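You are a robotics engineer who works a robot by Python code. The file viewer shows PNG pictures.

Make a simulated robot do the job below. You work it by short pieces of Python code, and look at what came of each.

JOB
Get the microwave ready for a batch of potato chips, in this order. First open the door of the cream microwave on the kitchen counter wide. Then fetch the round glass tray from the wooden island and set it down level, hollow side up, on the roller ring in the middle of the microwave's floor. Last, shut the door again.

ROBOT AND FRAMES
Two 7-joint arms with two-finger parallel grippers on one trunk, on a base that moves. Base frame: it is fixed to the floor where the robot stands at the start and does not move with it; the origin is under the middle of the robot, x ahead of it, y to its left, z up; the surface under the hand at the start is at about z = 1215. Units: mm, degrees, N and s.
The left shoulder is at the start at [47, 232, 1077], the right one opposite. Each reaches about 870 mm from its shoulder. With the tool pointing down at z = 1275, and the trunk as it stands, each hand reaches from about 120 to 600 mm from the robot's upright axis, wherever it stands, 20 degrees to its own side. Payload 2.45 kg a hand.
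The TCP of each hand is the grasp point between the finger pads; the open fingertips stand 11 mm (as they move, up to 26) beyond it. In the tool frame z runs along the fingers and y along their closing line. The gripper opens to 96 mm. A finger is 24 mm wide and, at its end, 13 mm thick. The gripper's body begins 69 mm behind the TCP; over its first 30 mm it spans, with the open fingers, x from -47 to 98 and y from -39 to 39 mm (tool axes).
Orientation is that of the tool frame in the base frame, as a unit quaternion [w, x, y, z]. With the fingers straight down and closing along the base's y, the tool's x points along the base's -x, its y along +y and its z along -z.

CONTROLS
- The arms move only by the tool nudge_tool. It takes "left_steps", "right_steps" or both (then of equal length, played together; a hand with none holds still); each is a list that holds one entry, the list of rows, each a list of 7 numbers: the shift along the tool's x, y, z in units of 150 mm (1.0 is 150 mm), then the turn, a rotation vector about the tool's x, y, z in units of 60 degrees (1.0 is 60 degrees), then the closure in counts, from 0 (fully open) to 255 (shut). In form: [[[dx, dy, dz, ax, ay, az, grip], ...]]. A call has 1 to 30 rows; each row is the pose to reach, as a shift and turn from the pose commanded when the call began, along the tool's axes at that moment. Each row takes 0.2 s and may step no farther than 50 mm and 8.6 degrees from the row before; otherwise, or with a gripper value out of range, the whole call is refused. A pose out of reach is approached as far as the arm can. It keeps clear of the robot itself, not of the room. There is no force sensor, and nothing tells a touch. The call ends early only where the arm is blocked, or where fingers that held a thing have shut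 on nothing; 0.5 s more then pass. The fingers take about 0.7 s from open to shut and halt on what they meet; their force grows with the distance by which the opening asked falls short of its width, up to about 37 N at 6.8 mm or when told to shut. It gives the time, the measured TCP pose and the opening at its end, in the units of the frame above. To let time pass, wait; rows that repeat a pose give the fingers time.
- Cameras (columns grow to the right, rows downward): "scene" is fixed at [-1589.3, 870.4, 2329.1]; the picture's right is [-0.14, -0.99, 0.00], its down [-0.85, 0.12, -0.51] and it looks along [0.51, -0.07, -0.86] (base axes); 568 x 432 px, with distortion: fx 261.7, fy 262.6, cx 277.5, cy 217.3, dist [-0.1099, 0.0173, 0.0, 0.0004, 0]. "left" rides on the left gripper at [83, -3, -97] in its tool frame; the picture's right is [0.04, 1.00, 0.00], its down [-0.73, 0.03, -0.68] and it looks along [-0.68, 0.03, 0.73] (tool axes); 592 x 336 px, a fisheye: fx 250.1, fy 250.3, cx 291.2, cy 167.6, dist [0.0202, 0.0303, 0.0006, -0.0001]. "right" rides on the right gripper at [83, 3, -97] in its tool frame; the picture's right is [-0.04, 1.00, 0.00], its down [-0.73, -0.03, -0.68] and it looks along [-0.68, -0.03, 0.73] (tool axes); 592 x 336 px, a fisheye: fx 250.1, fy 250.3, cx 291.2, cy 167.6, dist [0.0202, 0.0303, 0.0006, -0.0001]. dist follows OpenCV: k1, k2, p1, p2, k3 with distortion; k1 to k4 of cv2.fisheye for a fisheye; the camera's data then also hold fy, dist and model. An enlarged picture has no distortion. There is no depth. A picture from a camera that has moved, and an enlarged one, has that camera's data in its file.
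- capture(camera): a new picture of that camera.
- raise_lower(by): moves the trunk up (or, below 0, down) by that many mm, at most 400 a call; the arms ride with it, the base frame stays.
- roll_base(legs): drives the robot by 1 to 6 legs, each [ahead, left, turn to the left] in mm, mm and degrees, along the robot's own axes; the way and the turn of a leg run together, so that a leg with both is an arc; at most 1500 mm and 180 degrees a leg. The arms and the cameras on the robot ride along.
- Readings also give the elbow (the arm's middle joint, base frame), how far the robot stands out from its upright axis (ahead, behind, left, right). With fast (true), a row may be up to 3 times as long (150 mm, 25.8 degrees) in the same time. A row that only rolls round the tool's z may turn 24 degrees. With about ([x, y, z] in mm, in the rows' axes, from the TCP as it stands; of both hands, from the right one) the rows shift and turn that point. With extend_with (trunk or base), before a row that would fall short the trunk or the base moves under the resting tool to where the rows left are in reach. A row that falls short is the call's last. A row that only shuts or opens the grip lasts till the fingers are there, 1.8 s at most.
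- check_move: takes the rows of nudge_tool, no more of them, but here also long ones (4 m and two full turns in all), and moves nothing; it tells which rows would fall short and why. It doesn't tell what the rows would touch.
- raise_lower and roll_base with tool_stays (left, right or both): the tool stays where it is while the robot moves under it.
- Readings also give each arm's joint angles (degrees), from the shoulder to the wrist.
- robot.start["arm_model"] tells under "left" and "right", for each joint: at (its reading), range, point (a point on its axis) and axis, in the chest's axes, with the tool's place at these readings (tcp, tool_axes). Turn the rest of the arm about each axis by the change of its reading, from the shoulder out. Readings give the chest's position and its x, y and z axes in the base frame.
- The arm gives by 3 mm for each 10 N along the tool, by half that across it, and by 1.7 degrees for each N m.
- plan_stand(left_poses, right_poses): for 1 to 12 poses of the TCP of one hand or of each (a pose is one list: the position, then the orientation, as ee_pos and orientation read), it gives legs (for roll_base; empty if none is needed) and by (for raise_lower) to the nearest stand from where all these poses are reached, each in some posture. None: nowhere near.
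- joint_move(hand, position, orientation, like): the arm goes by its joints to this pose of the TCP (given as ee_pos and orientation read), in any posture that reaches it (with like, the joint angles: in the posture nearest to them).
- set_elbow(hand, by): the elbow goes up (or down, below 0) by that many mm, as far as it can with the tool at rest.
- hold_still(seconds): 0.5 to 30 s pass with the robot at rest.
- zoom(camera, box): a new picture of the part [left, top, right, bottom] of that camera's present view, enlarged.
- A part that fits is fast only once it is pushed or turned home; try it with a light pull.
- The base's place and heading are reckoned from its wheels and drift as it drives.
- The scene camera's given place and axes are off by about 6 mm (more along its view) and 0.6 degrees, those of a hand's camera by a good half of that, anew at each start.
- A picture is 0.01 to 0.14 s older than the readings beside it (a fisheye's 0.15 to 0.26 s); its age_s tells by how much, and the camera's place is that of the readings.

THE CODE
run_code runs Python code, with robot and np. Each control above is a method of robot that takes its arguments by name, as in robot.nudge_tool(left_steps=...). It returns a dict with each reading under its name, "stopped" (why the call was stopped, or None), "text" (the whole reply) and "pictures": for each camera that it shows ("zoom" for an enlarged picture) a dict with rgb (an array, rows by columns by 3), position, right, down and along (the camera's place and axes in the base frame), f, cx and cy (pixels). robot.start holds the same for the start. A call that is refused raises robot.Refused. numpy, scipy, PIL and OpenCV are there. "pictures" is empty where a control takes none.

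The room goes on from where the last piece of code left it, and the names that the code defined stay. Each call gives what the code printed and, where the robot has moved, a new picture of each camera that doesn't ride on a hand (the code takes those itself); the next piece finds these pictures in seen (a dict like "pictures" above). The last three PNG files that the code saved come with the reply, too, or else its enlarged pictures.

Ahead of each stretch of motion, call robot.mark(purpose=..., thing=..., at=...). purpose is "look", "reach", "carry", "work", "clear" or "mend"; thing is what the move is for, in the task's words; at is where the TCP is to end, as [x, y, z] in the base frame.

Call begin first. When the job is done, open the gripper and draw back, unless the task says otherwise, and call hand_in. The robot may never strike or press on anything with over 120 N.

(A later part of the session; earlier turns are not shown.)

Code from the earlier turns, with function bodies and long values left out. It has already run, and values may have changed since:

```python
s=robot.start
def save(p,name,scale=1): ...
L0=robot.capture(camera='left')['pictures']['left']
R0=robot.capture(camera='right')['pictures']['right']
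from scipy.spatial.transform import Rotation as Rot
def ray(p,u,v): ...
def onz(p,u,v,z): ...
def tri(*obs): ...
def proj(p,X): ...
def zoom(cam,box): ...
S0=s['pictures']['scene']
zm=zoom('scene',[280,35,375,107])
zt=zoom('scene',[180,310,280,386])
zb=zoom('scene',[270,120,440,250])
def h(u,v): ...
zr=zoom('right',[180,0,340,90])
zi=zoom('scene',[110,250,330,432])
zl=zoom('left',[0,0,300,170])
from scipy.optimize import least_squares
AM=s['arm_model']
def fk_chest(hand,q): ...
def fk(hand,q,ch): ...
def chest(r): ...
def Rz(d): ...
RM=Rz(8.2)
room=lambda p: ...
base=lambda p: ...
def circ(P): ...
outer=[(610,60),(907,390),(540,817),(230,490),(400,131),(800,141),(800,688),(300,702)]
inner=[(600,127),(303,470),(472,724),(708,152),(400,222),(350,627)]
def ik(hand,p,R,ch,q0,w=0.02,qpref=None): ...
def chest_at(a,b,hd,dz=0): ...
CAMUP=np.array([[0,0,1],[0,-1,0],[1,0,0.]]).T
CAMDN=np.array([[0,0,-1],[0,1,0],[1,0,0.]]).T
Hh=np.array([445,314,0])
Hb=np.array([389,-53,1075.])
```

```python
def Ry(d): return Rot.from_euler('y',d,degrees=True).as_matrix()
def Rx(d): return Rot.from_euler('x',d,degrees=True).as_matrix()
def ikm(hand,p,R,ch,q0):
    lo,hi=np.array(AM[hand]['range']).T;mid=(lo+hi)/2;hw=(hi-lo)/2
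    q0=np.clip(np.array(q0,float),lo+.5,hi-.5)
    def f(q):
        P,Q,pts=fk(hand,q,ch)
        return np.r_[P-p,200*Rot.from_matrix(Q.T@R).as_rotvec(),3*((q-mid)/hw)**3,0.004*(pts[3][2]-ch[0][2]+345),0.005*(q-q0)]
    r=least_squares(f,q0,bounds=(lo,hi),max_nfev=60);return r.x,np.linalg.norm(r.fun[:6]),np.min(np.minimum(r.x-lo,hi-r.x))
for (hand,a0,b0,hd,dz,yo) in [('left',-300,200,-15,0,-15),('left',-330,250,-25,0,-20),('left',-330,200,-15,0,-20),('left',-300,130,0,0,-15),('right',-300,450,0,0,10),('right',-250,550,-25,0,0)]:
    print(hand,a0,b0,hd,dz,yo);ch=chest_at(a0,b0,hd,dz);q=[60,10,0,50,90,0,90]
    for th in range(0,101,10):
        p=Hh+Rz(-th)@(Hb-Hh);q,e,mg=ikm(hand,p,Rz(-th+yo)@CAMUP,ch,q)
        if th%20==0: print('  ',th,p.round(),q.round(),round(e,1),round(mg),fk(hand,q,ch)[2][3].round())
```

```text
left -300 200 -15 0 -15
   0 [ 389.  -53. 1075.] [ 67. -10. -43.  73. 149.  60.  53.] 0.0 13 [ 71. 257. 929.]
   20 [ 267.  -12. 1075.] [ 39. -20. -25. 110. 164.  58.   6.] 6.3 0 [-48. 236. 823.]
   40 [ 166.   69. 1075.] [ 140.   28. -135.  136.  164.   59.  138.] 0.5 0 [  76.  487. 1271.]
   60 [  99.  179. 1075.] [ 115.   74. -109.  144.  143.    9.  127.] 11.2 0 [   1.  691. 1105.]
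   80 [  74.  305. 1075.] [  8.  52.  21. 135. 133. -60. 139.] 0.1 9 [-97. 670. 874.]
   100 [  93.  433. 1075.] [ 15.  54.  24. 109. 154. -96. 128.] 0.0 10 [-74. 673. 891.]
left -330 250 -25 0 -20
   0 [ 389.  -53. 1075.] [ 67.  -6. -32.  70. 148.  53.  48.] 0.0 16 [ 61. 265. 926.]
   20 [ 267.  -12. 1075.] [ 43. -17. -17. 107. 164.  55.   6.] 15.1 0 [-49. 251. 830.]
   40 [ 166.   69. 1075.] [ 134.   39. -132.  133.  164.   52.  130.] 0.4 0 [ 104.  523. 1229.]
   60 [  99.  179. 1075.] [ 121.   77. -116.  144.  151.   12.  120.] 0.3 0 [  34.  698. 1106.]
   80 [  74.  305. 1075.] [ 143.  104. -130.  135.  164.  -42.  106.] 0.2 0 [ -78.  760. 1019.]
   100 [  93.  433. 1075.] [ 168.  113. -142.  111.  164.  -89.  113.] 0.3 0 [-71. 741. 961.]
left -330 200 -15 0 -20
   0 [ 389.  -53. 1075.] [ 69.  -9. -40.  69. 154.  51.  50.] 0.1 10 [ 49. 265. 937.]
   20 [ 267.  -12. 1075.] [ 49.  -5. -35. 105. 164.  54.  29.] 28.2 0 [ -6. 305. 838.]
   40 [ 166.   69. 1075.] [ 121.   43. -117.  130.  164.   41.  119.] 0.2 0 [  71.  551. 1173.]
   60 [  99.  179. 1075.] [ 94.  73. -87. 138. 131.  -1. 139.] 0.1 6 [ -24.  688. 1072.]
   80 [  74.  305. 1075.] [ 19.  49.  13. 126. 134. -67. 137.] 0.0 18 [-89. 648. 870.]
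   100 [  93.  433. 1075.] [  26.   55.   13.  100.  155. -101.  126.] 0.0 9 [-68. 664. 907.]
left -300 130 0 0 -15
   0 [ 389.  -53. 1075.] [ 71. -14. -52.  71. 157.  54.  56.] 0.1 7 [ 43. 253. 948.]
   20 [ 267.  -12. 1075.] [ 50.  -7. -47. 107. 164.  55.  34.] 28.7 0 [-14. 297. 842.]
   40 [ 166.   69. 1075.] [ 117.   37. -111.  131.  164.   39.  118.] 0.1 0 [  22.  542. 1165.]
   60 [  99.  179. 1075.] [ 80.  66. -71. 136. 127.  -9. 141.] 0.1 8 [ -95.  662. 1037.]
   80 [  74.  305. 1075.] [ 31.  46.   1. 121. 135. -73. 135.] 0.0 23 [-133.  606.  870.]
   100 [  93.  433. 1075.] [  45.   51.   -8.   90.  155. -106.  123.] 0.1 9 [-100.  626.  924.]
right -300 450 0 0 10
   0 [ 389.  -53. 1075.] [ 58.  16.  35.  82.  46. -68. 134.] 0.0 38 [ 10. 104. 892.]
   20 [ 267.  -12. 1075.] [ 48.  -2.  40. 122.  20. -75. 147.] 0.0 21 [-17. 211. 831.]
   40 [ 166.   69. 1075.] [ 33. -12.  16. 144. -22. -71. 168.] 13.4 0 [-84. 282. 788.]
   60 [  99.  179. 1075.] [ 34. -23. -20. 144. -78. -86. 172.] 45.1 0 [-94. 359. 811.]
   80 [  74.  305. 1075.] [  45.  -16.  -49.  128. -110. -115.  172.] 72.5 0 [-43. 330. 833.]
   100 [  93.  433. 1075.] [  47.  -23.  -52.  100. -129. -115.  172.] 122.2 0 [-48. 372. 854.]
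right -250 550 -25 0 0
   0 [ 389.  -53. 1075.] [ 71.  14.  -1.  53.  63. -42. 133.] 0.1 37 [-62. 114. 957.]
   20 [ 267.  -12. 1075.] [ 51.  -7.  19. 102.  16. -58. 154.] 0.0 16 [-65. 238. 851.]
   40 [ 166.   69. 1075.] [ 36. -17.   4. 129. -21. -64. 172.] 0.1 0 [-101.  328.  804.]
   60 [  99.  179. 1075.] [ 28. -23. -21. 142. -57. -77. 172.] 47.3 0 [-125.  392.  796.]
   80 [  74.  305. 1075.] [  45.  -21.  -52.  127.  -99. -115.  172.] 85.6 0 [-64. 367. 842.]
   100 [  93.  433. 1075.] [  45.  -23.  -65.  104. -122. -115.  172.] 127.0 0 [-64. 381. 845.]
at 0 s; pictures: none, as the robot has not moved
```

```python
for (hand,a0,b0,hd,dz,yo) in [('left',-330,200,-15,0,-15),('left',-320,130,0,0,-15),('left',-300,130,0,150,-15),('left',-340,130,-8,0,-10),('left',-300,160,-8,150,-10)]:
    print(hand,a0,b0,hd,dz,yo);ch=chest_at(a0,b0,hd,dz);q=[60,0,-40,70,-30,-60,-120]
    for th in range(0,101,10):
        p=Hh+Rz(-th)@(Hb-Hh);q,e,mg=ikm(hand,p,Rz(-th+yo)@CAMUP,ch,q)
        if th%20==0: print('  ',th,p.round(),q.round(),round(e,1),round(mg),fk(hand,q,ch)[2][3].round())
print('bin',[room(onz(zb,*h(*p),0)).round() for p in [(710,768),(625,680),(600,692),(615,738)]], [room(onz(zb,*h(*p),400)).round() for p in [(692,570),(783,580),(770,510)]])
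```

```text
left -330 200 -15 0 -15
   0 [ 389.  -53. 1075.] [  86.    0.  -71.   66.  -12.  -63. -103.] 0.0 23 [  91.  298. 1019.]
   20 [ 267.  -12. 1075.] [  78.   19.  -68.  106.   -4.  -63. -111.] 0.0 38 [101. 410. 979.]
   40 [ 166.   69. 1075.] [  76.   41.  -67.  132.    9.  -48. -112.] 0.0 12 [ 76. 543. 988.]
   60 [  99.  179. 1075.] [  91.   74.  -84.  141.    9.   -8. -101.] 0.1 3 [ -25.  689. 1068.]
   80 [  74.  305. 1075.] [ 15.  51.  16. 130. -48.  62. -42.] 0.0 14 [-105.  662.  876.]
   100 [  93.  433. 1075.] [ 14.  70.  11. 103. -16.  91. -69.] 0.0 24 [-105.  715.  971.]
left -320 130 0 0 -15
   0 [ 389.  -53. 1075.] [  89.   -7.  -77.   65.   -8.  -56. -101.] 0.0 16 [  56.  287. 1034.]
   20 [ 267.  -12. 1075.] [  82.   13.  -73.  104.   -0.  -54. -110.] 0.0 36 [ 53. 411. 994.]
   40 [ 166.   69. 1075.] [  83.   38.  -75.  127.   12.  -35. -111.] 0.0 17 [   5.  547. 1012.]
   60 [  99.  179. 1075.] [ 55.  55. -41. 132. -76.  26. -21.] 0.1 12 [-104.  630.  950.]
   80 [  74.  305. 1075.] [ 36.  51.  -8. 117. -40.  69. -51.] 0.0 27 [-148.  626.  901.]
   100 [  93.  433. 1075.] [ 64.  65. -44.  85. -12. 101. -76.] 0.0 14 [-127.  662. 1006.]
left -300 130 0 150 -15
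   0 [ 389.  -53. 1075.] [ 71.  -8. -78.  63. -29. -53. -91.] 0.0 15 [  47.  285. 1085.]
   20 [ 267.  -12. 1075.] [  63.   14.  -77.  102.  -24.  -47. -103.] 0.0 37 [  25.  415. 1039.]
   40 [ 166.   69. 1075.] [  61.   38.  -79.  124.  -20.  -28. -102.] 0.0 20 [ -22.  548. 1060.]
   60 [  99.  179. 1075.] [ 25.  49. -35. 129. -70.  27. -55.] 0.0 15 [-163.  610. 1010.]
   80 [  74.  305. 1075.] [ 15.  53. -12. 114. -40.  69. -76.] 0.0 30 [-198.  630. 1021.]
   100 [  93.  433. 1075.] [ 54.  66. -56.  84. -17. 101. -99.] 0.0 14 [-130.  665. 1130.]
left -340 130 -8 0 -10
   0 [ 389.  -53. 1075.] [  86.   -1.  -72.   67.  -12.  -63. -103.] 0.0 22 [  64.  272. 1019.]
   20 [ 267.  -12. 1075.] [  78.   19.  -69.  108.   -3.  -62. -111.] 0.0 36 [ 62. 394. 979.]
   40 [ 166.   69. 1075.] [  77.   44.  -68.  132.   10.  -44. -112.] 0.0 12 [ 15. 534. 994.]
   60 [  99.  179. 1075.] [ 95.  76. -88. 138. -24.   0. -66.] 0.1 6 [-110.  660. 1074.]
   80 [  74.  305. 1075.] [ 18.  54.  13. 122. -43.  66. -48.] 0.0 22 [-161.  623.  891.]
   100 [  93.  433. 1075.] [ 37.  73. -14.  90. -14.  97. -74.] 0.0 18 [-142.  664.  997.]
left -300 160 -8 150 -10
   0 [ 389.  -53. 1075.] [ 70.  -6. -75.  63. -31. -63. -92.] 0.0 17 [  67.  278. 1080.]
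   20 [ 267.  -12. 1075.] [  59.   15.  -73.  104.  -28.  -59. -105.] 0.0 38 [  50.  403. 1023.]
   40 [ 166.   69. 1075.] [  54.   39.  -74.  129.  -23.  -42. -105.] 0.0 15 [  12.  542. 1037.]
   60 [  99.  179. 1075.] [ 38.  66. -58. 137. -45.  -3. -77.] 0.1 7 [ -87.  669. 1095.]
   80 [  74.  305. 1075.] [ -4.  47.   9. 125. -48.  63. -70.] 0.0 19 [-208.  637.  996.]
   100 [  93.  433. 1075.] [ 11.  71. -11.  97. -20.  92. -95.] 0.0 23 [-144.  697. 1113.]
bin [array([-615., -243.,    0.]), array([-432., -186.,    0.]), array([-441., -137.,    0.]), array([-524., -123.,    0.])] [array([-471., -138.,  400.]), array([-522., -252.,  400.]), array([-409., -294.,  400.])]
at 0 s; pictures: none, as the robot has not moved
```

```python
CAMR=np.array([[0,-1,0],[0,0,-1],[1,0,0.]]).T
ch=chest_at(-330,220,-8.2,0)
q=[60,0,-40,70,-30,-60,-120];yo=-18
Rg=Rz(yo)@CAMUP
qL,e,mg=ikm('left',Hb-Rg[:,2]*80,Rg,ch,q);print('pre',qL.round(),e,mg);q=qL
for th in range(0,101,10):
    p=Hh+Rz(-th)@(Hb-Hh);q,e,mg=ikm('left',p,Rz(-th+yo)@CAMUP,ch,q)
    print('  ',th,p.round(),q.round(),round(e,1),round(mg),fk('left',q,ch)[2][3].round())
qR,e,mg=ikm('right',np.array([160,-130,1190.]),CAMR,ch,[60,20,30,110,0,-60,60]);print(qR.round(),e,mg)
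for hand,qa,qb in[('right',s['right_joint angles'],qR),('left',s['left_joint angles'],qL)]:
    for t in np.linspace(0,1,9):
        P,Q,pts=fk(hand,np.array(qa)*(1-t)+qb*t,ch);print(hand,P.round(),Q[:,2],pts[3].round(),pts[5].round())
```

```text
pre [  85.   -4.  -75.   78.  -11.  -69. -104.] 0.026255232185049375 19.42179984425994
   0 [ 389.  -53. 1075.] [ 91. -12. -79.  51.  -8. -52. -97.] 0.1 11 [  56.  297. 1049.]
   10 [ 326.  -38. 1075.] [  86.    0.  -76.   78.   -6.  -56. -104.] 0.0 23 [  76.  365. 1020.]
   20 [ 267.  -12. 1075.] [  83.   10.  -74.   96.   -2.  -54. -109.] 0.0 33 [  80.  424. 1000.]
   30 [ 213.   24. 1075.] [  81.   20.  -73.  111.    4.  -50. -111.] 0.0 33 [ 76. 485. 993.]
   40 [ 166.   69. 1075.] [  81.   32.  -73.  123.   10.  -41. -112.] 0.0 21 [  62.  554. 1002.]
   50 [ 128.  121. 1075.] [  86.   46.  -78.  131.   14.  -25. -109.] 0.0 13 [  32.  627. 1032.]
   60 [  99.  179. 1075.] [ 97.  59. -90. 133.  -2.  -4. -89.] 0.1 11 [ -17.  691. 1076.]
   70 [  81.  241. 1075.] [ 47.  57. -31. 131. -58.  33. -37.] 0.1 13 [-69. 699. 942.]
   80 [  74.  305. 1075.] [ 34.  48.  -6. 124. -50.  61. -43.] 0.0 20 [-91. 673. 882.]
   90 [  78.  370. 1075.] [ 35.  57.  -8. 113. -31.  75. -58.] 0.0 31 [-99. 707. 921.]
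   100 [  93.  433. 1075.] [ 47.  65. -24.  98. -17.  91. -70.] 0.0 24 [-90. 727. 975.]
[ 57.  51. -14. 134.  32. -71. -50.] 0.040146720437937586 10.498585890015676
right [ 112.  185. 1258.] [ 0.  0. -1.] [ -70.  -28. 1314.] [ 111.  185. 1465.]
right [ 107.  259. 1244.] [-0.11  0.52 -0.85] [ -39.  -71. 1269.] [ 131.  152. 1419.]
right [  92.  292. 1291.] [-0.22  0.88 -0.43] [ -20. -113. 1216.] [ 137.  110. 1379.]
right [  98.  265. 1362.] [-0.17  0.98  0.09] [ -15. -153. 1160.] [ 132.   62. 1342.]
right [ 127.  188. 1412.] [0.05 0.86 0.51] [ -24. -190. 1104.] [ 117.   10. 1307.]
right [ 166.   88. 1415.] [0.37 0.62 0.69] [ -47. -224. 1051.] [  90.  -40. 1272.]
right [ 194.   -7. 1370.] [0.69 0.37 0.63] [ -81. -255. 1007.] [  52.  -83. 1240.]
right [ 194.  -80. 1288.] [0.92 0.16 0.37] [-124. -281.  974.] [   5. -114. 1212.]
right [ 160. -130. 1190.] [ 1.  0. -0.] [-173. -303.  955.] [ -47. -130. 1190.]
left [ 132.  628. 1309.] [ 0.01  0.   -1.  ] [-145.  610. 1358.] [ 131.  628. 1516.]
left [  92.  810. 1217.] [ 0.04  0.02 -1.  ] [-186.  704. 1290.] [  84.  807. 1424.]
left [  69.  910. 1062.] [-0.02  0.02 -1.  ] [-200.  763. 1191.] [  74.  906. 1269.]
left [ 95. 915. 896.] [-0.1   0.05 -0.99] [-177.  778. 1082.] [ 114.  904. 1101.]
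left [176. 835. 770.] [-0.08  0.15 -0.99] [-121.  747.  990.] [192. 804. 973.]
left [293. 682. 722.] [ 0.12  0.26 -0.96] [-47. 676. 934.] [267. 628. 919.]
left [399. 468. 771.] [ 0.5   0.27 -0.82] [ 23. 576. 924.] [296. 413. 941.]
left [425. 217. 906.] [ 0.87  0.07 -0.5 ] [ 67. 460. 956.] [ 246.  203. 1009.]
left [ 313.  -28. 1075.] [ 0.95 -0.31  0.  ] [  69.  344. 1013.] [ 116.   36. 1075.]
at 0 s; pictures: none, as the robot has not moved
```

```python
def pose(r,hand):
    w,x,y,z=r[hand+'_orientation'];return np.array(r[hand+'_ee_pos'],float),Rot.from_quat([x,y,z,w]).as_matrix()
def quat(R):
    x,y,z,w=Rot.from_matrix(R).as_quat();return [float(w),float(x),float(y),float(z)]
def mkrows(P0,poses,grip):
    p0,R0=P0;out=[]
    for i,(p,R) in enumerate(poses):
        g=grip[i] if hasattr(grip,'__len__') else grip
        out.append([float(v) for v in np.r_[R0.T@(p-p0)/150,np.degrees(Rot.from_matrix(R0.T@R).as_rotvec())/60]]+[float(g)])
    return [out]
def lerp(A,B,t):
    return A[0]*(1-t)+B[0]*t,A[1]@Rot.from_rotvec(t*Rot.from_matrix(A[1].T@B[1]).as_rotvec()).as_matrix()
def ease(n,k=2):
    v=np.minimum(1,np.minimum(np.arange(1,n+1),np.arange(n,0,-1))/(k+1));return np.cumsum(v)/v.sum()
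def steps_ok(P0,poses,mm=45,deg=8.2):
    pr=P0
    for P in poses:
        if np.linalg.norm(P[0]-pr[0])>mm or np.degrees(Rot.from_matrix(pr[1].T@P[1]).magnitude())>deg: return False
        pr=P
    return True
def sample(fn,mm=45,deg=8.2,nmin=1,k=2):
    for n in range(nmin,200):
        ps=[fn(t) for t in ease(n,k)]
        if steps_ok(fn(0),ps,mm,deg): return ps
def line(A,B,mm=45,deg=8.2,nmin=1): return sample(lambda t:lerp(A,B,t),mm,deg,nmin)
robot.mark(purpose='reach',thing='microwave door handle',at=[float(v) for v in base(Hb)])
r=robot.roll_base(legs=[[-165,155,0],[-182,12,0]])
print(r['text'])
```

```text
time: 3.4
left_ee_pos: [65.5, 642.4, 1304.4]
left_orientation: [0.0, -0.001, 1.0, -0.001]
left_grip_width: 96.3
left_joint angles: [-3.9, 146.6, 15.8, 55.4, 140.6, -115.3, -8.0]
left_elbow: [-211.6, 582.8, 1357.0]
right_ee_pos: [108.3, 199.9, 1254.6]
right_orientation: [-0.001, -0.001, 1.0, -0.002]
right_grip_width: 95.8
right_joint angles: [140.6, 0.8, -88.1, 54.4, -53.7, 115.1, -117.3]
right_elbow: [-48.3, -40.0, 1312.0]
trunk travel left (down, up): [-246.0, 320.0]
robot x, y, heading: [-341.4, 166.9, -0.2]
stands out: [504.0, 305.0, 545.0, 287.0]
chest position: [-311.9, 169.3, 1077.3]
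chest axes: [[0.991, -0.0005, -0.1337], [0.0001, 1.0, -0.0026], [0.1337, 0.0025, 0.991]]
at 3 s; pictures: scene
```

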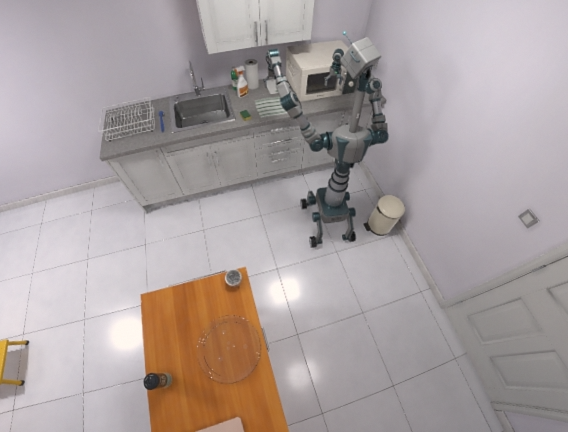

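```python
R1=robot.capture(camera='right')['pictures']['right'];L1=robot.capture(camera='left')['pictures']['left']
save(R1,'r.png',2);save(L1,'l.png',2)
zm1=zoom('scene',[275,35,370,107]);save(zm1,'zm.png',2)
toB=lambda P:(RM@P[0],RM@P[1])
toR=lambda P:(RM.T@P[0],RM.T@P[1])
PL=pose(r,'left');PR=pose(r,'right')
Lpre=toB((Hb-Rg[:,2]*90,Rg));Rrdy=toB((np.array([170,-140,1190.]),CAMR))
print(np.degrees(Rot.from_matrix(PL[1].T@Lpre[1]).as_rotvec()),np.degrees(Rot.from_matrix(PR[1].T@Rrdy[1]).as_rotvec()))
ts=np.linspace(0,1,25)[1:]
c=robot.check_move(right_steps=mkrows(PR,[lerp(PR,Rrdy,t) for t in ts],0));print(c)
for Rg_ in (Rg,Rz(yo)@CAMDN):
    Lp=toB((Hb-Rg[:,2]*90,Rg_))
    c=robot.check_move(right_steps=mkrows(PR,[lerp(PR,Rrdy,t) for t in ts],0),left_steps=mkrows(PL,[lerp(PL,Lp,t) for t in ts],0));print(c['text'])
```

```text
[ 122.03   10.46 -122.05] [ 65.2  -75.4  -74.97]
{'stopped': None, 'text': 'right hand would fall short: row 24 (row 24: joint 1, 3, 7 at its end (1 is at the shoulder); short by 4.0 mm and 1.0 degrees; another posture of the arm reaches the last pose; with extend_with the robot looks for a place from which the rows are in reach)', 'right hand would fall short': 'row 24 (row 24: joint 1, 3, 7 at its end (1 is at the shoulder); short by 4.0 mm and 1.0 degrees; another posture of the arm reaches the last pose; with extend_with the robot looks for a place from which the rows are in reach)', 'pictures': {}}
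left hand would fall short: row 17, 18, 19, 20, 21, 22, 23, 24 (row 17: joint 2, 5 at its end (1 is at the shoulder); short by 14.0 mm and 3.0 degrees; another posture of the arm reaches the last pose; with extend_with the robot looks for a place from which the rows are in reach)
right hand would fall short: row 24 (row 24: joint 1, 3, 7 at its end (1 is at the shoulder); short by 4.0 mm and 1.0 degrees; another posture of the arm reaches the last pose; with extend_with the robot looks for a place from which the rows are in reach)
left hand would fall short: row 16, 17, 18, 19, 20, 21, 22, 23, 24 (row 16: joint 2 at its end (1 is at the shoulder); short by 7.0 mm and 1.0 degrees; another posture of the arm reaches the last pose; with extend_with the robot looks for a place from which the rows are in reach)
right hand would fall short: row 24 (row 24: joint 1, 3, 7 at its end (1 is at the shoulder); short by 4.0 mm and 1.0 degrees; another posture of the arm reaches the last pose; with extend_with the robot looks for a place from which the rows are in reach)
at 3 s; pictures: scene, r.png, l.png, zm.png
```

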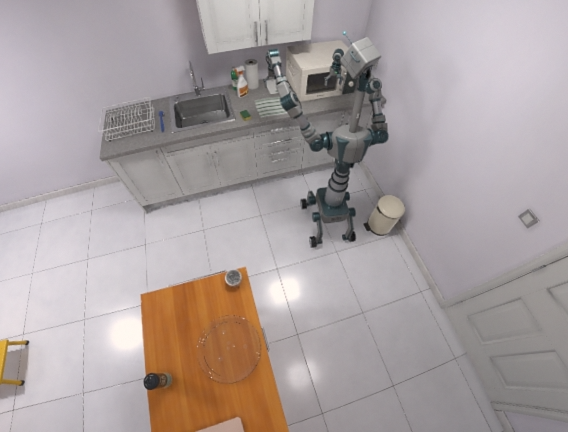

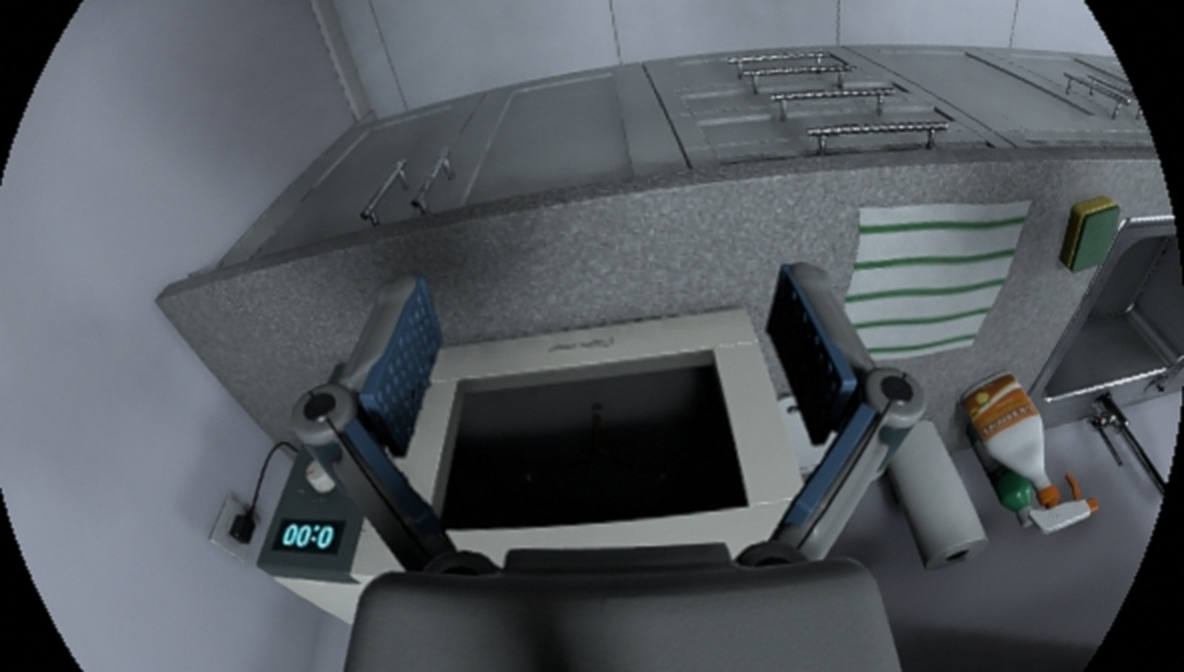

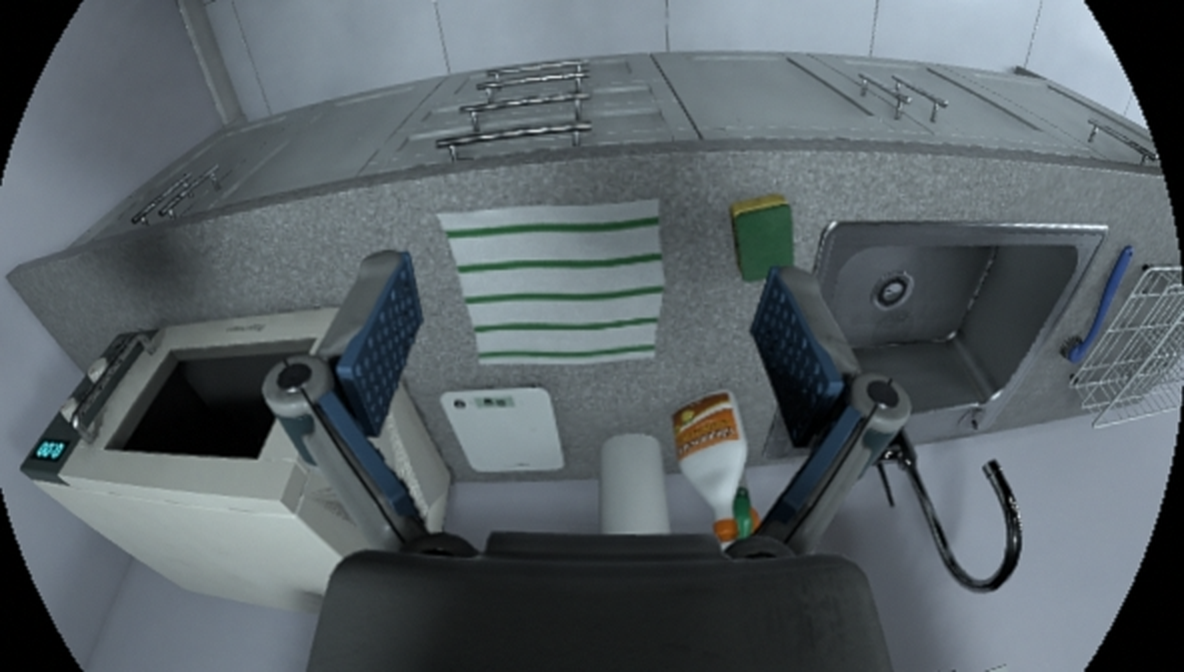

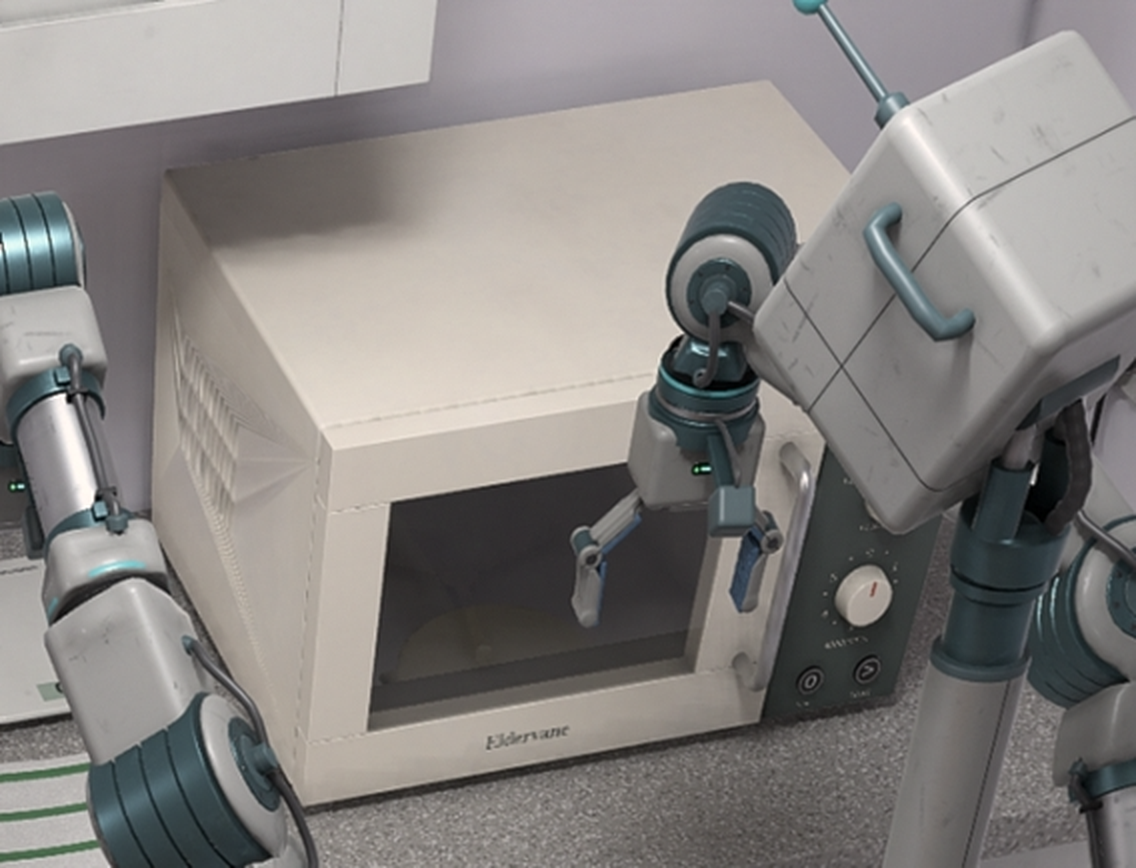

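```python
zR1=zoom('right',[120,130,440,310]);zL1=zoom('left',[0,130,200,290])
r1=r
ch=chest(r)
Rrdy=toB((np.array([165,-135,1190.]),CAMR))
qR,e=ik('right',*Rrdy,ch,[60,20,10,125,20,-70,-70]);print(qR.round(),e)
robot.mark(purpose='clear',thing='right hand out of the microwave door\'s sweep',at=[float(v) for v in Rrdy[0]])
r=robot.joint_move(hand='right',position=[float(v) for v in Rrdy[0]],orientation=quat(Rrdy[1]),like=[float(v) for v in qR])
print(r['text'])
R2=robot.capture(camera='right')['pictures']['right'];save(R2,'r.png',2)
save(zR1,'a.png',2);save(zL1,'b.png',2)
```

```text
[ 53.  26.   3. 136.  28. -87. -74.] 0.002978295903622059
Traceback (most recent call last):
  File "code11", line 8, in <module>
    r=robot.joint_move(hand='right',position=[float(v) for v in Rrdy[0]],orientation=quat(Rrdy[1]),like=[float(v) for v in qR])
Refused: it found no way there; nothing moved
at 3 s; pictures: scene, 020_zoom.png, 021_zoom.png
```

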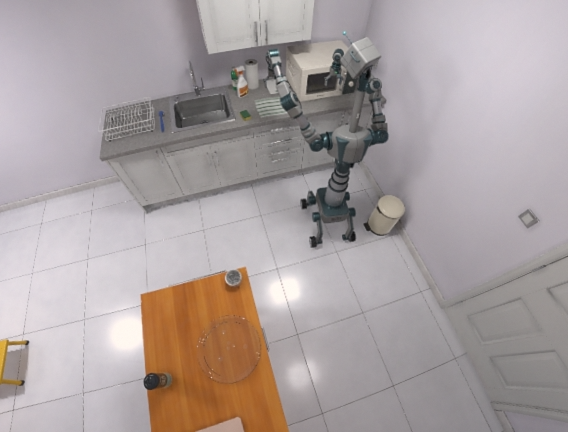

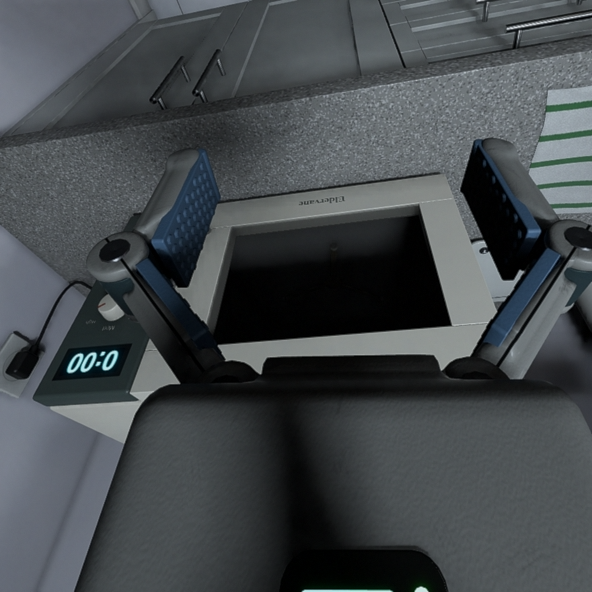

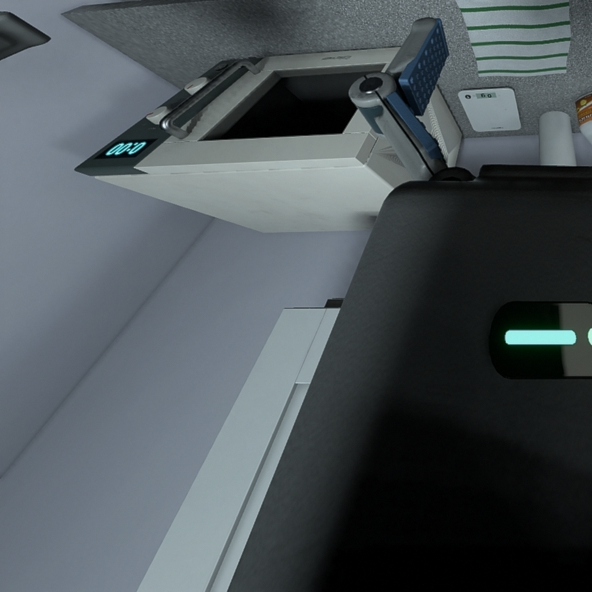

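```python
import time
def _rod(ax,a):
    K=np.array([[0,-ax[2],ax[1]],[ax[2],0,-ax[0]],[-ax[1],ax[0],0]]);return K,K@K
PRE={hd:[(_rod(np.array(a)/np.linalg.norm(a),0),np.array(p)) for a,p in zip(AM[hd]['axis'],AM[hd]['point'])] for hd in AM}
I3=np.eye(3)
def fk_chest(hand,q):
    m=AM[hand];R=I3;t=np.zeros(3);pts=[]
    for i,((K,K2),p) in enumerate(PRE[hand]):
        pts.append(R@p+t);a=np.radians(q[i]-m['at'][i]);Ri=I3+np.sin(a)*K+(1-np.cos(a))*K2
        t=R@(p-Ri@p)+t;R=R@Ri
    return R@np.array(m['tcp'])+t,R@np.array(m['tool_axes']).T,np.array(pts)
def jdev(hand,qa,qb,ch):
    Ps=np.array([fk(hand,np.array(qa)*(1-t)+qb*t,ch)[0] for t in np.linspace(0,1,17)])
    A,B=Ps[0],Ps[-1];t=np.clip((Ps-A)@(B-A)/((B-A)@(B-A)),0,1)
    return np.linalg.norm(Ps-A-np.outer(t,B-A),axis=1).max(),min(A[2],B[2])-Ps[:,2].min(),(Ps@RM)[:,0].max()
rng=np.random.default_rng(0)
def enum(hand,P,ch,qa,n=40,show=5):
    lo,hi=np.array(AM[hand]['range']).T;out=[]
    for i in range(n):
        q0=rng.uniform(lo+1,hi-1)
        def f(q):
            p,Q,_=fk(hand,q,ch);return np.r_[p-P[0],150*(Q-P[1]).ravel()]
        rr=least_squares(f,q0,bounds=(lo,hi),max_nfev=40,ftol=1e-4)
        if np.linalg.norm(rr.fun)<1:
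            d=jdev(hand,qa,rr.x,ch);out.append((max(d[0]/200,d[1]/50),np.round(d),rr.x))
    out.sort(key=lambda o:o[0])
    for o in out[:show]: print('   ',round(o[0],2),o[1],o[2].round(),room(fk(hand,o[2],ch)[2][3]).round())
    return out
CAML=np.array([[0,1,0],[0,0,1],[1,0,0.]]).T
t0=time.time()
for nm,R_ in(('camR',CAMR),('camL',CAML)):
    for p in ([180,-160,1190],[180,-160,1080]):
        print('right',nm,p);enum('right',toB((np.array(p,float),R_)),ch,r['right_joint angles'])
for nm,R_ in(('up',Rz(yo)@CAMUP),('dn',Rz(yo)@CAMDN)):
    print('left',nm);enum('left',toB((Hb-Rg[:,2]*120,R_)),ch,r['left_joint angles'])
print(time.time()-t0)
```

```text
right camR [180, -160, 1190]
    0.55 [111.   0. 209.] [ 152.   76. -126.  131.   25.  -44.   -7.] [-273. -358. 1152.]
    0.56 [111.  14. 274.] [  99.   78.  -68.  131. -149.   50.  158.] [-250. -363. 1090.]
    0.58 [115.  21. 274.] [  93.   77.  -62.  131. -149.   51.  156.] [-247. -363. 1082.]
    0.59 [117.  29. 243.] [  52.   38.   -0.  131. -146.   77.  113.] [-125. -264.  906.]
    0.6 [120.   0. 223.] [ -2. 117.  20. 131.  13. -39.  17.] [-292. -329. 1234.]
right camR [180, -160, 1080]
    0.43 [ 86.   0. 235.] [ 97.  81. -89. 135.   1. -46.  -1.] [-269. -366. 1076.]
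    0.43 [ 86.   0. 235.] [ 93.  81. -84. 135.   2. -46.  -2.] [-269. -366. 1073.]
    0.43 [ 86.   0. 235.] [ 91.  81. -82. 135.   2. -46.  -2.] [-269. -366. 1070.]
    0.43 [ 86.   0. 235.] [ 87.  81. -78. 135.   2. -46.  -3.] [-269. -366. 1067.]
    0.43 [ 86.   0. 236.] [ 113.   81. -106.  135.   -1.  -46.    3.] [-269. -366. 1090.]
right camL [180, -160, 1190]
    0.5 [101.  15. 233.] [  53.   27.    6.  131. -149.   83.  -78.] [ -89. -211.  882.]
    0.53 [105.   1. 272.] [ 110.   78.  -80.  131. -150.   49.  -19.] [-255. -363. 1102.]
    0.55 [111.  23. 239.] [  52.   33.    2.  131. -147.   80.  -71.] [-109. -243.  894.]
    0.56 [111.  13. 273.] [ 100.   78.  -69.  131. -149.   50.  -22.] [-250. -363. 1091.]
    0.6 [120.   0. 211.] [123.  78. -94. 131.  29. -47. 164.] [-260. -363. 1116.]
right camL [180, -160, 1080]
    0.44 [ 88.   0. 238.] [ 132.   79. -126.  135.   -3.  -46. -172.] [-269. -364. 1110.]
    0.44 [ 88.   0. 238.] [ 132.   79. -126.  135.   -3.  -46. -172.] [-269. -364. 1111.]
    0.44 [ 88.   0. 238.] [ 133.   79. -128.  135.   -3.  -46. -171.] [-269. -364. 1113.]
    0.44 [ 88.   0. 235.] [ 69.  80. -58. 135.   5. -46. 172.] [-268. -365. 1049.]
    0.44 [ 89.   0. 235.] [ 67.  80. -56. 135.   5. -46. 171.] [-268. -365. 1046.]
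left up
    2.77 [503. 139. 478.] [ 118.   -3. -112.   93. -164.   78.  113.] [  78.  347. 1184.]
    3.18 [443. 159. 477.] [ 73.  -4. -65.  93. 161.  77.  64.] [ 69. 340. 949.]
    3.45 [449. 172. 472.] [ 69.  -7. -60.  93. 157.  75.  58.] [ 55. 329. 927.]
    4.78 [475. 239. 441.] [ 50. -22. -39.  93. 143.  62.  34.] [-32. 259. 864.]
    4.78 [475. 239. 441.] [ 50. -22. -39.  93. 143.  62.  34.] [-32. 259. 864.]
left dn
    2.61 [507. 130. 484.] [ 123.   -5. -117.   93. -160.   76.  -61.] [  64.  335. 1211.]
    2.75 [504. 137. 479.] [ 119.   -3. -113.   93. -163.   78.  -66.] [  76.  345. 1189.]
    4.82 [476. 241. 440.] [  50.  -23.  -39.   93.  143.   62. -146.] [-35. 256. 863.]
    6.58 [561. 329. 403.] [ 87.   0. -80.  93.  -8. -81.  79.] [  95.  361. 1022.]
    6.78 [569. 339. 402.] [ 83.  -1. -74.  93. -12. -80.  74.] [ 89. 356. 996.]
3.097642660140991
at 3 s; pictures: none, as the robot has not moved
```

```python
Rrdy=toB((np.array([180,-160,1150.]),CAMR))
for qp in ([60,60,-30,135,15,-60,-35],[50,45,-10,135,20,-70,-55],[50,30,0,135,20,-80,-70]):
    qR,e=ik('right',*Rrdy,ch,qp);print(qR.round(),round(e,2),np.round(jdev('right',r['right_joint angles'],qR,ch)),room(fk('right',qR,ch)[2][3]).round())
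for p in ([190,60,1085],[200,300,1100],[200,450,1100]):
  for nm,R_ in(('up',Rz(yo)@CAMUP),('dn',Rz(yo)@CAMDN)):
    print('left',nm,p);enum('left',toB((np.array(p,float),R_)),ch,r['left_joint angles'],n=80,show=4)
```

```text
[ 56.  70. -27. 134.  27. -54. -32.] 0.0 [133.   0. 222.] [-236. -355. 1011.]
[ 44.  49.  -4. 134.  31. -65. -57.] 0.0 [170.   0. 225.] [-182. -300.  910.]
[ 44.  31.   5. 134.  30. -75. -74.] 0.0 [199.   0. 225.] [-133. -229.  858.]
left up [190, 60, 1085]
    2.24 [446. 112. 428.] [ 131.    3. -116.  119. -157.   91.  125.] [  53.  386. 1255.]
    2.58 [440. 129. 418.] [ 121.    7. -108.  119. -163.   95.  113.] [  82.  406. 1203.]
    2.59 [440. 129. 418.] [ 121.    7. -108.  119. -164.   95.  113.] [  82.  406. 1203.]
    2.6 [440. 130. 418.] [ 120.    7. -108.  119. -164.   95.  113.] [  83.  406. 1201.]
left dn [190, 60, 1085]
    2.23 [447. 111. 429.] [ 132.    3. -117.  119. -156.   90.  -55.] [  51.  384. 1259.]
    2.25 [381. 112. 421.] [  71.    4.  -66.  119.  162.   94. -120.] [ 74. 392. 933.]
    2.25 [450. 105. 436.] [ 138.   -1. -122.  119. -153.   87.  -48.] [  29.  369. 1285.]
    2.27 [453. 102. 443.] [ 143.   -4. -126.  119. -150.   84.  -42.] [   5.  352. 1307.]
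left up [200, 300, 1100]
left dn [200, 300, 1100]
left up [200, 450, 1100]
left dn [200, 450, 1100]
at 3 s; pictures: none, as the robot has not moved
```

```python
for dz in (200,300):
    ch2=(ch[0]+np.array([0,0,dz]),ch[1]);print('dz',dz)
    for p,yy in (([190,60,1100],-18),([160,200,1120],-45),([120,350,1150],-70)):
      for nm,R_ in(('up',Rz(yy)@CAMUP),('dn',Rz(yy)@CAMDN)):
        print('left',nm,p);enum('left',toB((np.array(p,float),R_)),ch2,r['left_joint angles'],n=60,show=3)
    for q in ([36,-10,-44,79,115,55,59],[60,0,-60,70,-30,-60,-120]):
      for th in range(0,101,10):
        p=Hh+Rz(-th)@(Hb+[0,0,25]-Hh);q,e,mg=ikm('left',*toB((p,Rz(-th+yo)@CAMUP)),ch2,q)
        if th%20==0: print('  ',th,p.round(),q.round(),round(e,1),round(mg),room(fk('left',q,ch2)[2][3]).round())
```

```text
dz 200
left up [190, 60, 1100]
    2.21 [442.  99. 390.] [ 69.  12. -94. 111. 150.  90.  89.] [  66.  434. 1111.]
    2.22 [443. 104. 386.] [ 66.  12. -91. 111. 148.  88.  86.] [  57.  436. 1096.]
    2.69 [450. 135. 362.] [ 49.  10. -75. 111. 139.  78.  72.] [  -1.  433. 1025.]
left dn [190, 60, 1100]
    2.22 [443. 104. 387.] [ 66.  12. -91. 111. 149.  88. -93.] [  58.  435. 1097.]
    2.23 [445. 112. 381.] [ 61.  12. -87. 111. 146.  86. -98.] [  44.  437. 1076.]
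    2.98 [453. 149. 350.] [  43.    8.  -69.  111.  136.   73. -114.] [ -29.  425. 1001.]
left up [160, 200, 1120]
    1.03 [206.  16. 355.] [-66. 146.  36. 135. 139.  73. 133.] [  75.  572. 1336.]
    1.03 [207.  15. 356.] [-65. 147.  34. 135. 140.  74. 134.] [  76.  566. 1341.]
    1.24 [247.   0. 375.] [-65. 147.  34. 135. -40. -74. -46.] [  76.  566. 1341.]
left dn [160, 200, 1120]
    1.03 [206.  16. 355.] [-66. 146.  36. 135. 139.  73. -47.] [  75.  571. 1336.]
    1.38 [276.  43. 269.] [  33.   45.  -52.  135.  164.   36. -119.] [ -78.  643. 1049.]
    1.57 [313.  48. 278.] [ 60.  53. -82. 135. 148.  44. -90.] [ -16.  662. 1136.]
left up [120, 350, 1150]
    0.78 [155.  16. 206.] [ -5.  74.  -4. 131. 162. -22.  84.] [-182.  761. 1173.]
    0.8 [159.  19. 206.] [ -6.  73.  -3. 131. 159. -22.  88.] [-184.  760. 1167.]
    0.82 [163.  22. 206.] [ -6.  71.  -2. 131. 156. -23.  90.] [-186.  758. 1161.]
left dn [120, 350, 1150]
    0.77 [154.  15. 206.] [ -5.  74.  -4. 131. 163. -22. -96.] [-182.  762. 1175.]
    0.99 [198.  48. 200.] [ -5.  59.   4. 131. 129. -31. -66.] [-204.  730. 1098.]
    0.99 [198.  48. 200.] [ -5.  58.   4. 131. 129. -31. -65.] [-204.  729. 1096.]
   0 [ 389.  -53. 1100.] [ 63. -16. -59.  47. 132.  43.  86.] 0.1 7 [  19.  278. 1109.]
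   20 [ 267.  -12. 1100.] [ 55.   8. -69.  93. 151.  43.  72.] 0.1 13 [  27.  421. 1054.]
   40 [ 166.   69. 1100.] [ 71.  33. -93. 118. 146.  37.  98.] 0.1 18 [  55.  560. 1140.]
   60 [  99.  179. 1100.] [ 73.  57. -97. 128.  82.  14. 161.] 0.2 11 [ -10.  680. 1185.]
   80 [  74.  305. 1100.] [ 109.   64. -147.  130.   59.   41.  172.] 74.3 0 [ -27.  711. 1283.]
   100 [  93.  433. 1100.] [  97.   58. -147.   92.   25.   92.  172.] 164.1 0 [  -2.  688. 1249.]
   0 [ 389.  -53. 1100.] [ 73. -13. -79.  47. -33. -49. -83.] 0.1 10 [  45.  290. 1143.]
   20 [ 267.  -12. 1100.] [ 61.  10. -76.  93. -29. -46. -99.] 0.0 33 [  47.  428. 1080.]
   40 [ 166.   69. 1100.] [  58.   32.  -78.  118.  -24.  -31. -101.] 0.0 26 [  23.  560. 1085.]
   60 [  99.  179. 1100.] [ 30.  49. -47. 128. -83.  15. -46.] 0.0 16 [ -89.  661. 1060.]
   80 [  74.  305. 1100.] [ 10.  48. -11. 119. -48.  62. -74.] 0.0 25 [-161.  679. 1043.]
   100 [  93.  433. 1100.] [ 35.  67. -38.  94. -22.  92. -97.] 0.0 23 [-103.  729. 1151.]
dz 300
left up [190, 60, 1100]
    2.43 [486. 108. 370.] [  69.    9. -109.   99.  147.   90.  106.] [  61.  417. 1204.]
    3.21 [491. 160. 303.] [ 30.   6. -65.  99. 120.  59.  76.] [ -95.  427. 1062.]
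    3.34 [491. 167. 295.] [ 27.   5. -61.  99. 119.  56.  74.] [-111.  421. 1056.]
left dn [190, 60, 1100]
    2.69 [490. 135. 334.] [ 44.  11. -80.  99. 129.  72. -94.] [ -28.  441. 1102.]
    3.32 [491. 166. 297.] [  27.    5.  -62.   99.  119.   56. -106.] [-108.  422. 1057.]
    3.4 [590. 170. 273.] [  81.    3. -122.   99.  -21.  -96.  118.] [  84.  383. 1261.]
left up [160, 200, 1120]
    1.59 [317.  59. 241.] [ 18.  39. -47. 123. 144.  21.  68.] [-139.  625. 1104.]
    1.63 [326.  63. 242.] [ 20.  41. -51. 123. 140.  22.  74.] [-128.  631. 1112.]
    1.63 [326.  63. 243.] [ 20.  41. -51. 123. 139.  22.  75.] [-128.  631. 1113.]
left dn [160, 200, 1120]
    1.59 [317.  59. 241.] [  18.   39.  -47.  123.  144.   21. -112.] [-139.  625. 1104.]
    1.7 [340.  67. 246.] [ 26.  44. -58. 123. 133.  26. -96.] [-107.  641. 1130.]
    1.78 [357.  68. 253.] [ 36.  47. -69. 123. 128.  32. -85.] [ -76.  649. 1157.]
left up [120, 350, 1150]
    0.88 [176.   5. 198.] [ -2.  66. -19. 121. 164. -28.  68.] [-189.  742. 1223.]
    0.88 [176.   5. 198.] [ -2.  66. -19. 121. 164. -28.  68.] [-189.  742. 1223.]
    0.89 [178.   6. 198.] [ -3.  65. -18. 121. 162. -28.  69.] [-191.  741. 1220.]
left dn [120, 350, 1150]
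    0.88 [176.   5. 198.] [  -2.   66.  -19.  121.  164.  -28. -112.] [-189.  742. 1223.]
    0.88 [176.   5. 198.] [  -2.   66.  -19.  121.  164.  -28. -112.] [-189.  742. 1223.]
    0.88 [176.   5. 198.] [  -2.   66.  -19.  121.  164.  -28. -112.] [-189.  742. 1223.]
   0 [ 389.  -53. 1100.] [ 67. -23. -84.  20. 128.  41. 121.] 3.7 0 [   1.  239. 1223.]
   20 [ 267.  -12. 1100.] [ 44.   5. -65.  80. 130.  32.  84.] 0.0 28 [ -22.  408. 1108.]
   40 [ 166.   69. 1100.] [ 47.  30. -79. 106. 127.  23.  99.] 0.0 37 [ -13.  552. 1141.]
   60 [  99.  179. 1100.] [  72.   50. -112.  115.   70.   28.  166.] 0.1 6 [   9.  651. 1263.]
   80 [  74.  305. 1100.] [  95.   55. -147.  114.   53.   53.  172.] 57.2 0 [   8.  677. 1340.]
   100 [  93.  433. 1100.] [  87.   52. -147.   80.   24.   93.  172.] 130.5 0 [  13.  666. 1310.]
   0 [ 389.  -53. 1100.] [ 68. -23. -88.  20. -48. -41. -58.] 3.7 0 [   2.  239. 1226.]
   20 [ 267.  -12. 1100.] [ 51.   7. -75.  80. -49. -38. -87.] 0.0 30 [   7.  417. 1133.]
   40 [ 166.   69. 1100.] [ 43.  29. -73. 106. -49. -20. -89.] 0.0 38 [ -30.  549. 1124.]
   60 [  99.  179. 1100.] [  63.   52. -100.  115. -120.  -23.   -7.] 0.0 29 [ -12.  659. 1238.]
   80 [  74.  305. 1100.] [  85.   62. -126.  107. -160.  -52.   32.] 0.1 4 [ -24.  702. 1320.]
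   100 [  93.  433. 1100.] [  97.   54. -147.   80. -164.  -92.   34.] 11.3 0 [  15.  671. 1348.]
at 3 s; pictures: none, as the robot has not moved
```

```python
fl=lambda v:[float(x) for x in v]
qR,e=ik('right',*Rrdy,ch,[60,60,-30,135,15,-60,-35])
robot.mark(purpose='clear',thing='right hand out of the microwave door\'s sweep',at=fl(Rrdy[0]))
r=robot.joint_move(hand='right',position=fl(Rrdy[0]),orientation=quat(Rrdy[1]),like=fl(qR))
print(r['text'])
R2=robot.capture(camera='right')['pictures']['right'];save(R2,'r.png',2)
zR2=zoom('right',[250,0,450,150]);save(zR2,'a.png',2)
```

```text
Traceback (most recent call last):
  File "code15", line 5, in <module>
    r=robot.joint_move(hand='right',position=fl(Rrdy[0]),orientation=quat(Rrdy[1]),like=fl(qR))
Refused: it found no way there; nothing moved
at 3 s; pictures: scene
```

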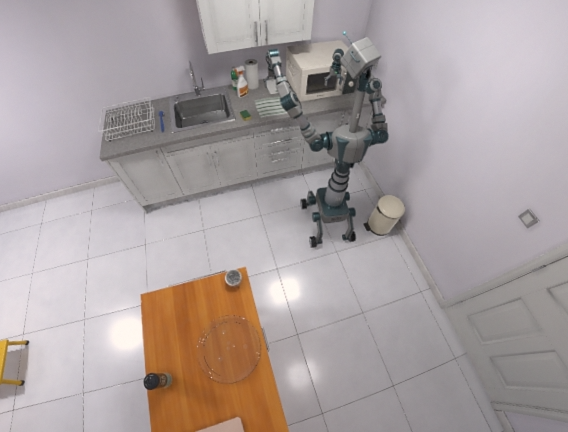

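```python
done=False
for p in ([250,-175,1130],):
  Rrdy=toB((np.array(p,float),CAMR))
  robot.mark(purpose='clear',thing='right hand out of the microwave door\'s sweep',at=fl(Rrdy[0]))
  for qp in ([50,42,-15,120,20,-60,-50],[55,52,-25,120,20,-55,-35],[50,30,-5,120,20,-65,-65],[80,62,-60,120,10,-50,-10]):
    qR,e=ik('right',*Rrdy,ch,qp);print(qR.round(),round(e,2),np.round(jdev('right',r['right_joint angles'],qR,ch)),room(fk('right',qR,ch)[2][3]).round())
    try:
        r=robot.joint_move(hand='right',position=fl(Rrdy[0]),orientation=quat(Rrdy[1]),like=fl(qR));done=True;break
    except robot.Refused as ex: print(ex)
  if done:break
if done:
    print(r['text'])
    R2=robot.capture(camera='right')['pictures']['right'];save(R2,'r.png',2)
    zR2=zoom('right',[250,0,450,150]);save(zR2,'a.png',2)
```

```text
[ 49.  48. -15. 120.  27. -54. -57.] 0.0 [159.   0. 282.] [-163. -297.  921.]
time: 10.9
left_ee_pos: [64.5, 640.8, 1303.6]
left_orientation: [0.0, 0.0, 1.0, 0.0]
left_grip_width: 96.3
left_joint angles: [-4.0, 146.3, 16.0, 55.4, 140.3, -115.3, -8.0]
left_elbow: [-212.0, 582.5, 1357.0]
right_ee_pos: [273.2, -138.6, 1130.4]
right_orientation: [-0.533, 0.535, -0.464, 0.463]
right_grip_width: 95.8
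right_joint angles: [-25.0, 119.9, 29.7, 120.7, -4.4, -39.0, 28.9]
right_elbow: [-177.3, -356.7, 1218.2]
trunk travel left (down, up): [-246.0, 320.0]
robot x, y, heading: [-341.4, 166.9, -0.2]
stands out: [630.0, 306.0, 544.0, 604.0]
chest position: [-314.1, 167.2, 1078.8]
chest axes: [[0.9913, -0.0002, -0.1316], [0.0001, 1.0, -0.0001], [0.1316, 0.0001, 0.9913]]
at 11 s; pictures: scene, r.png, a.png
```

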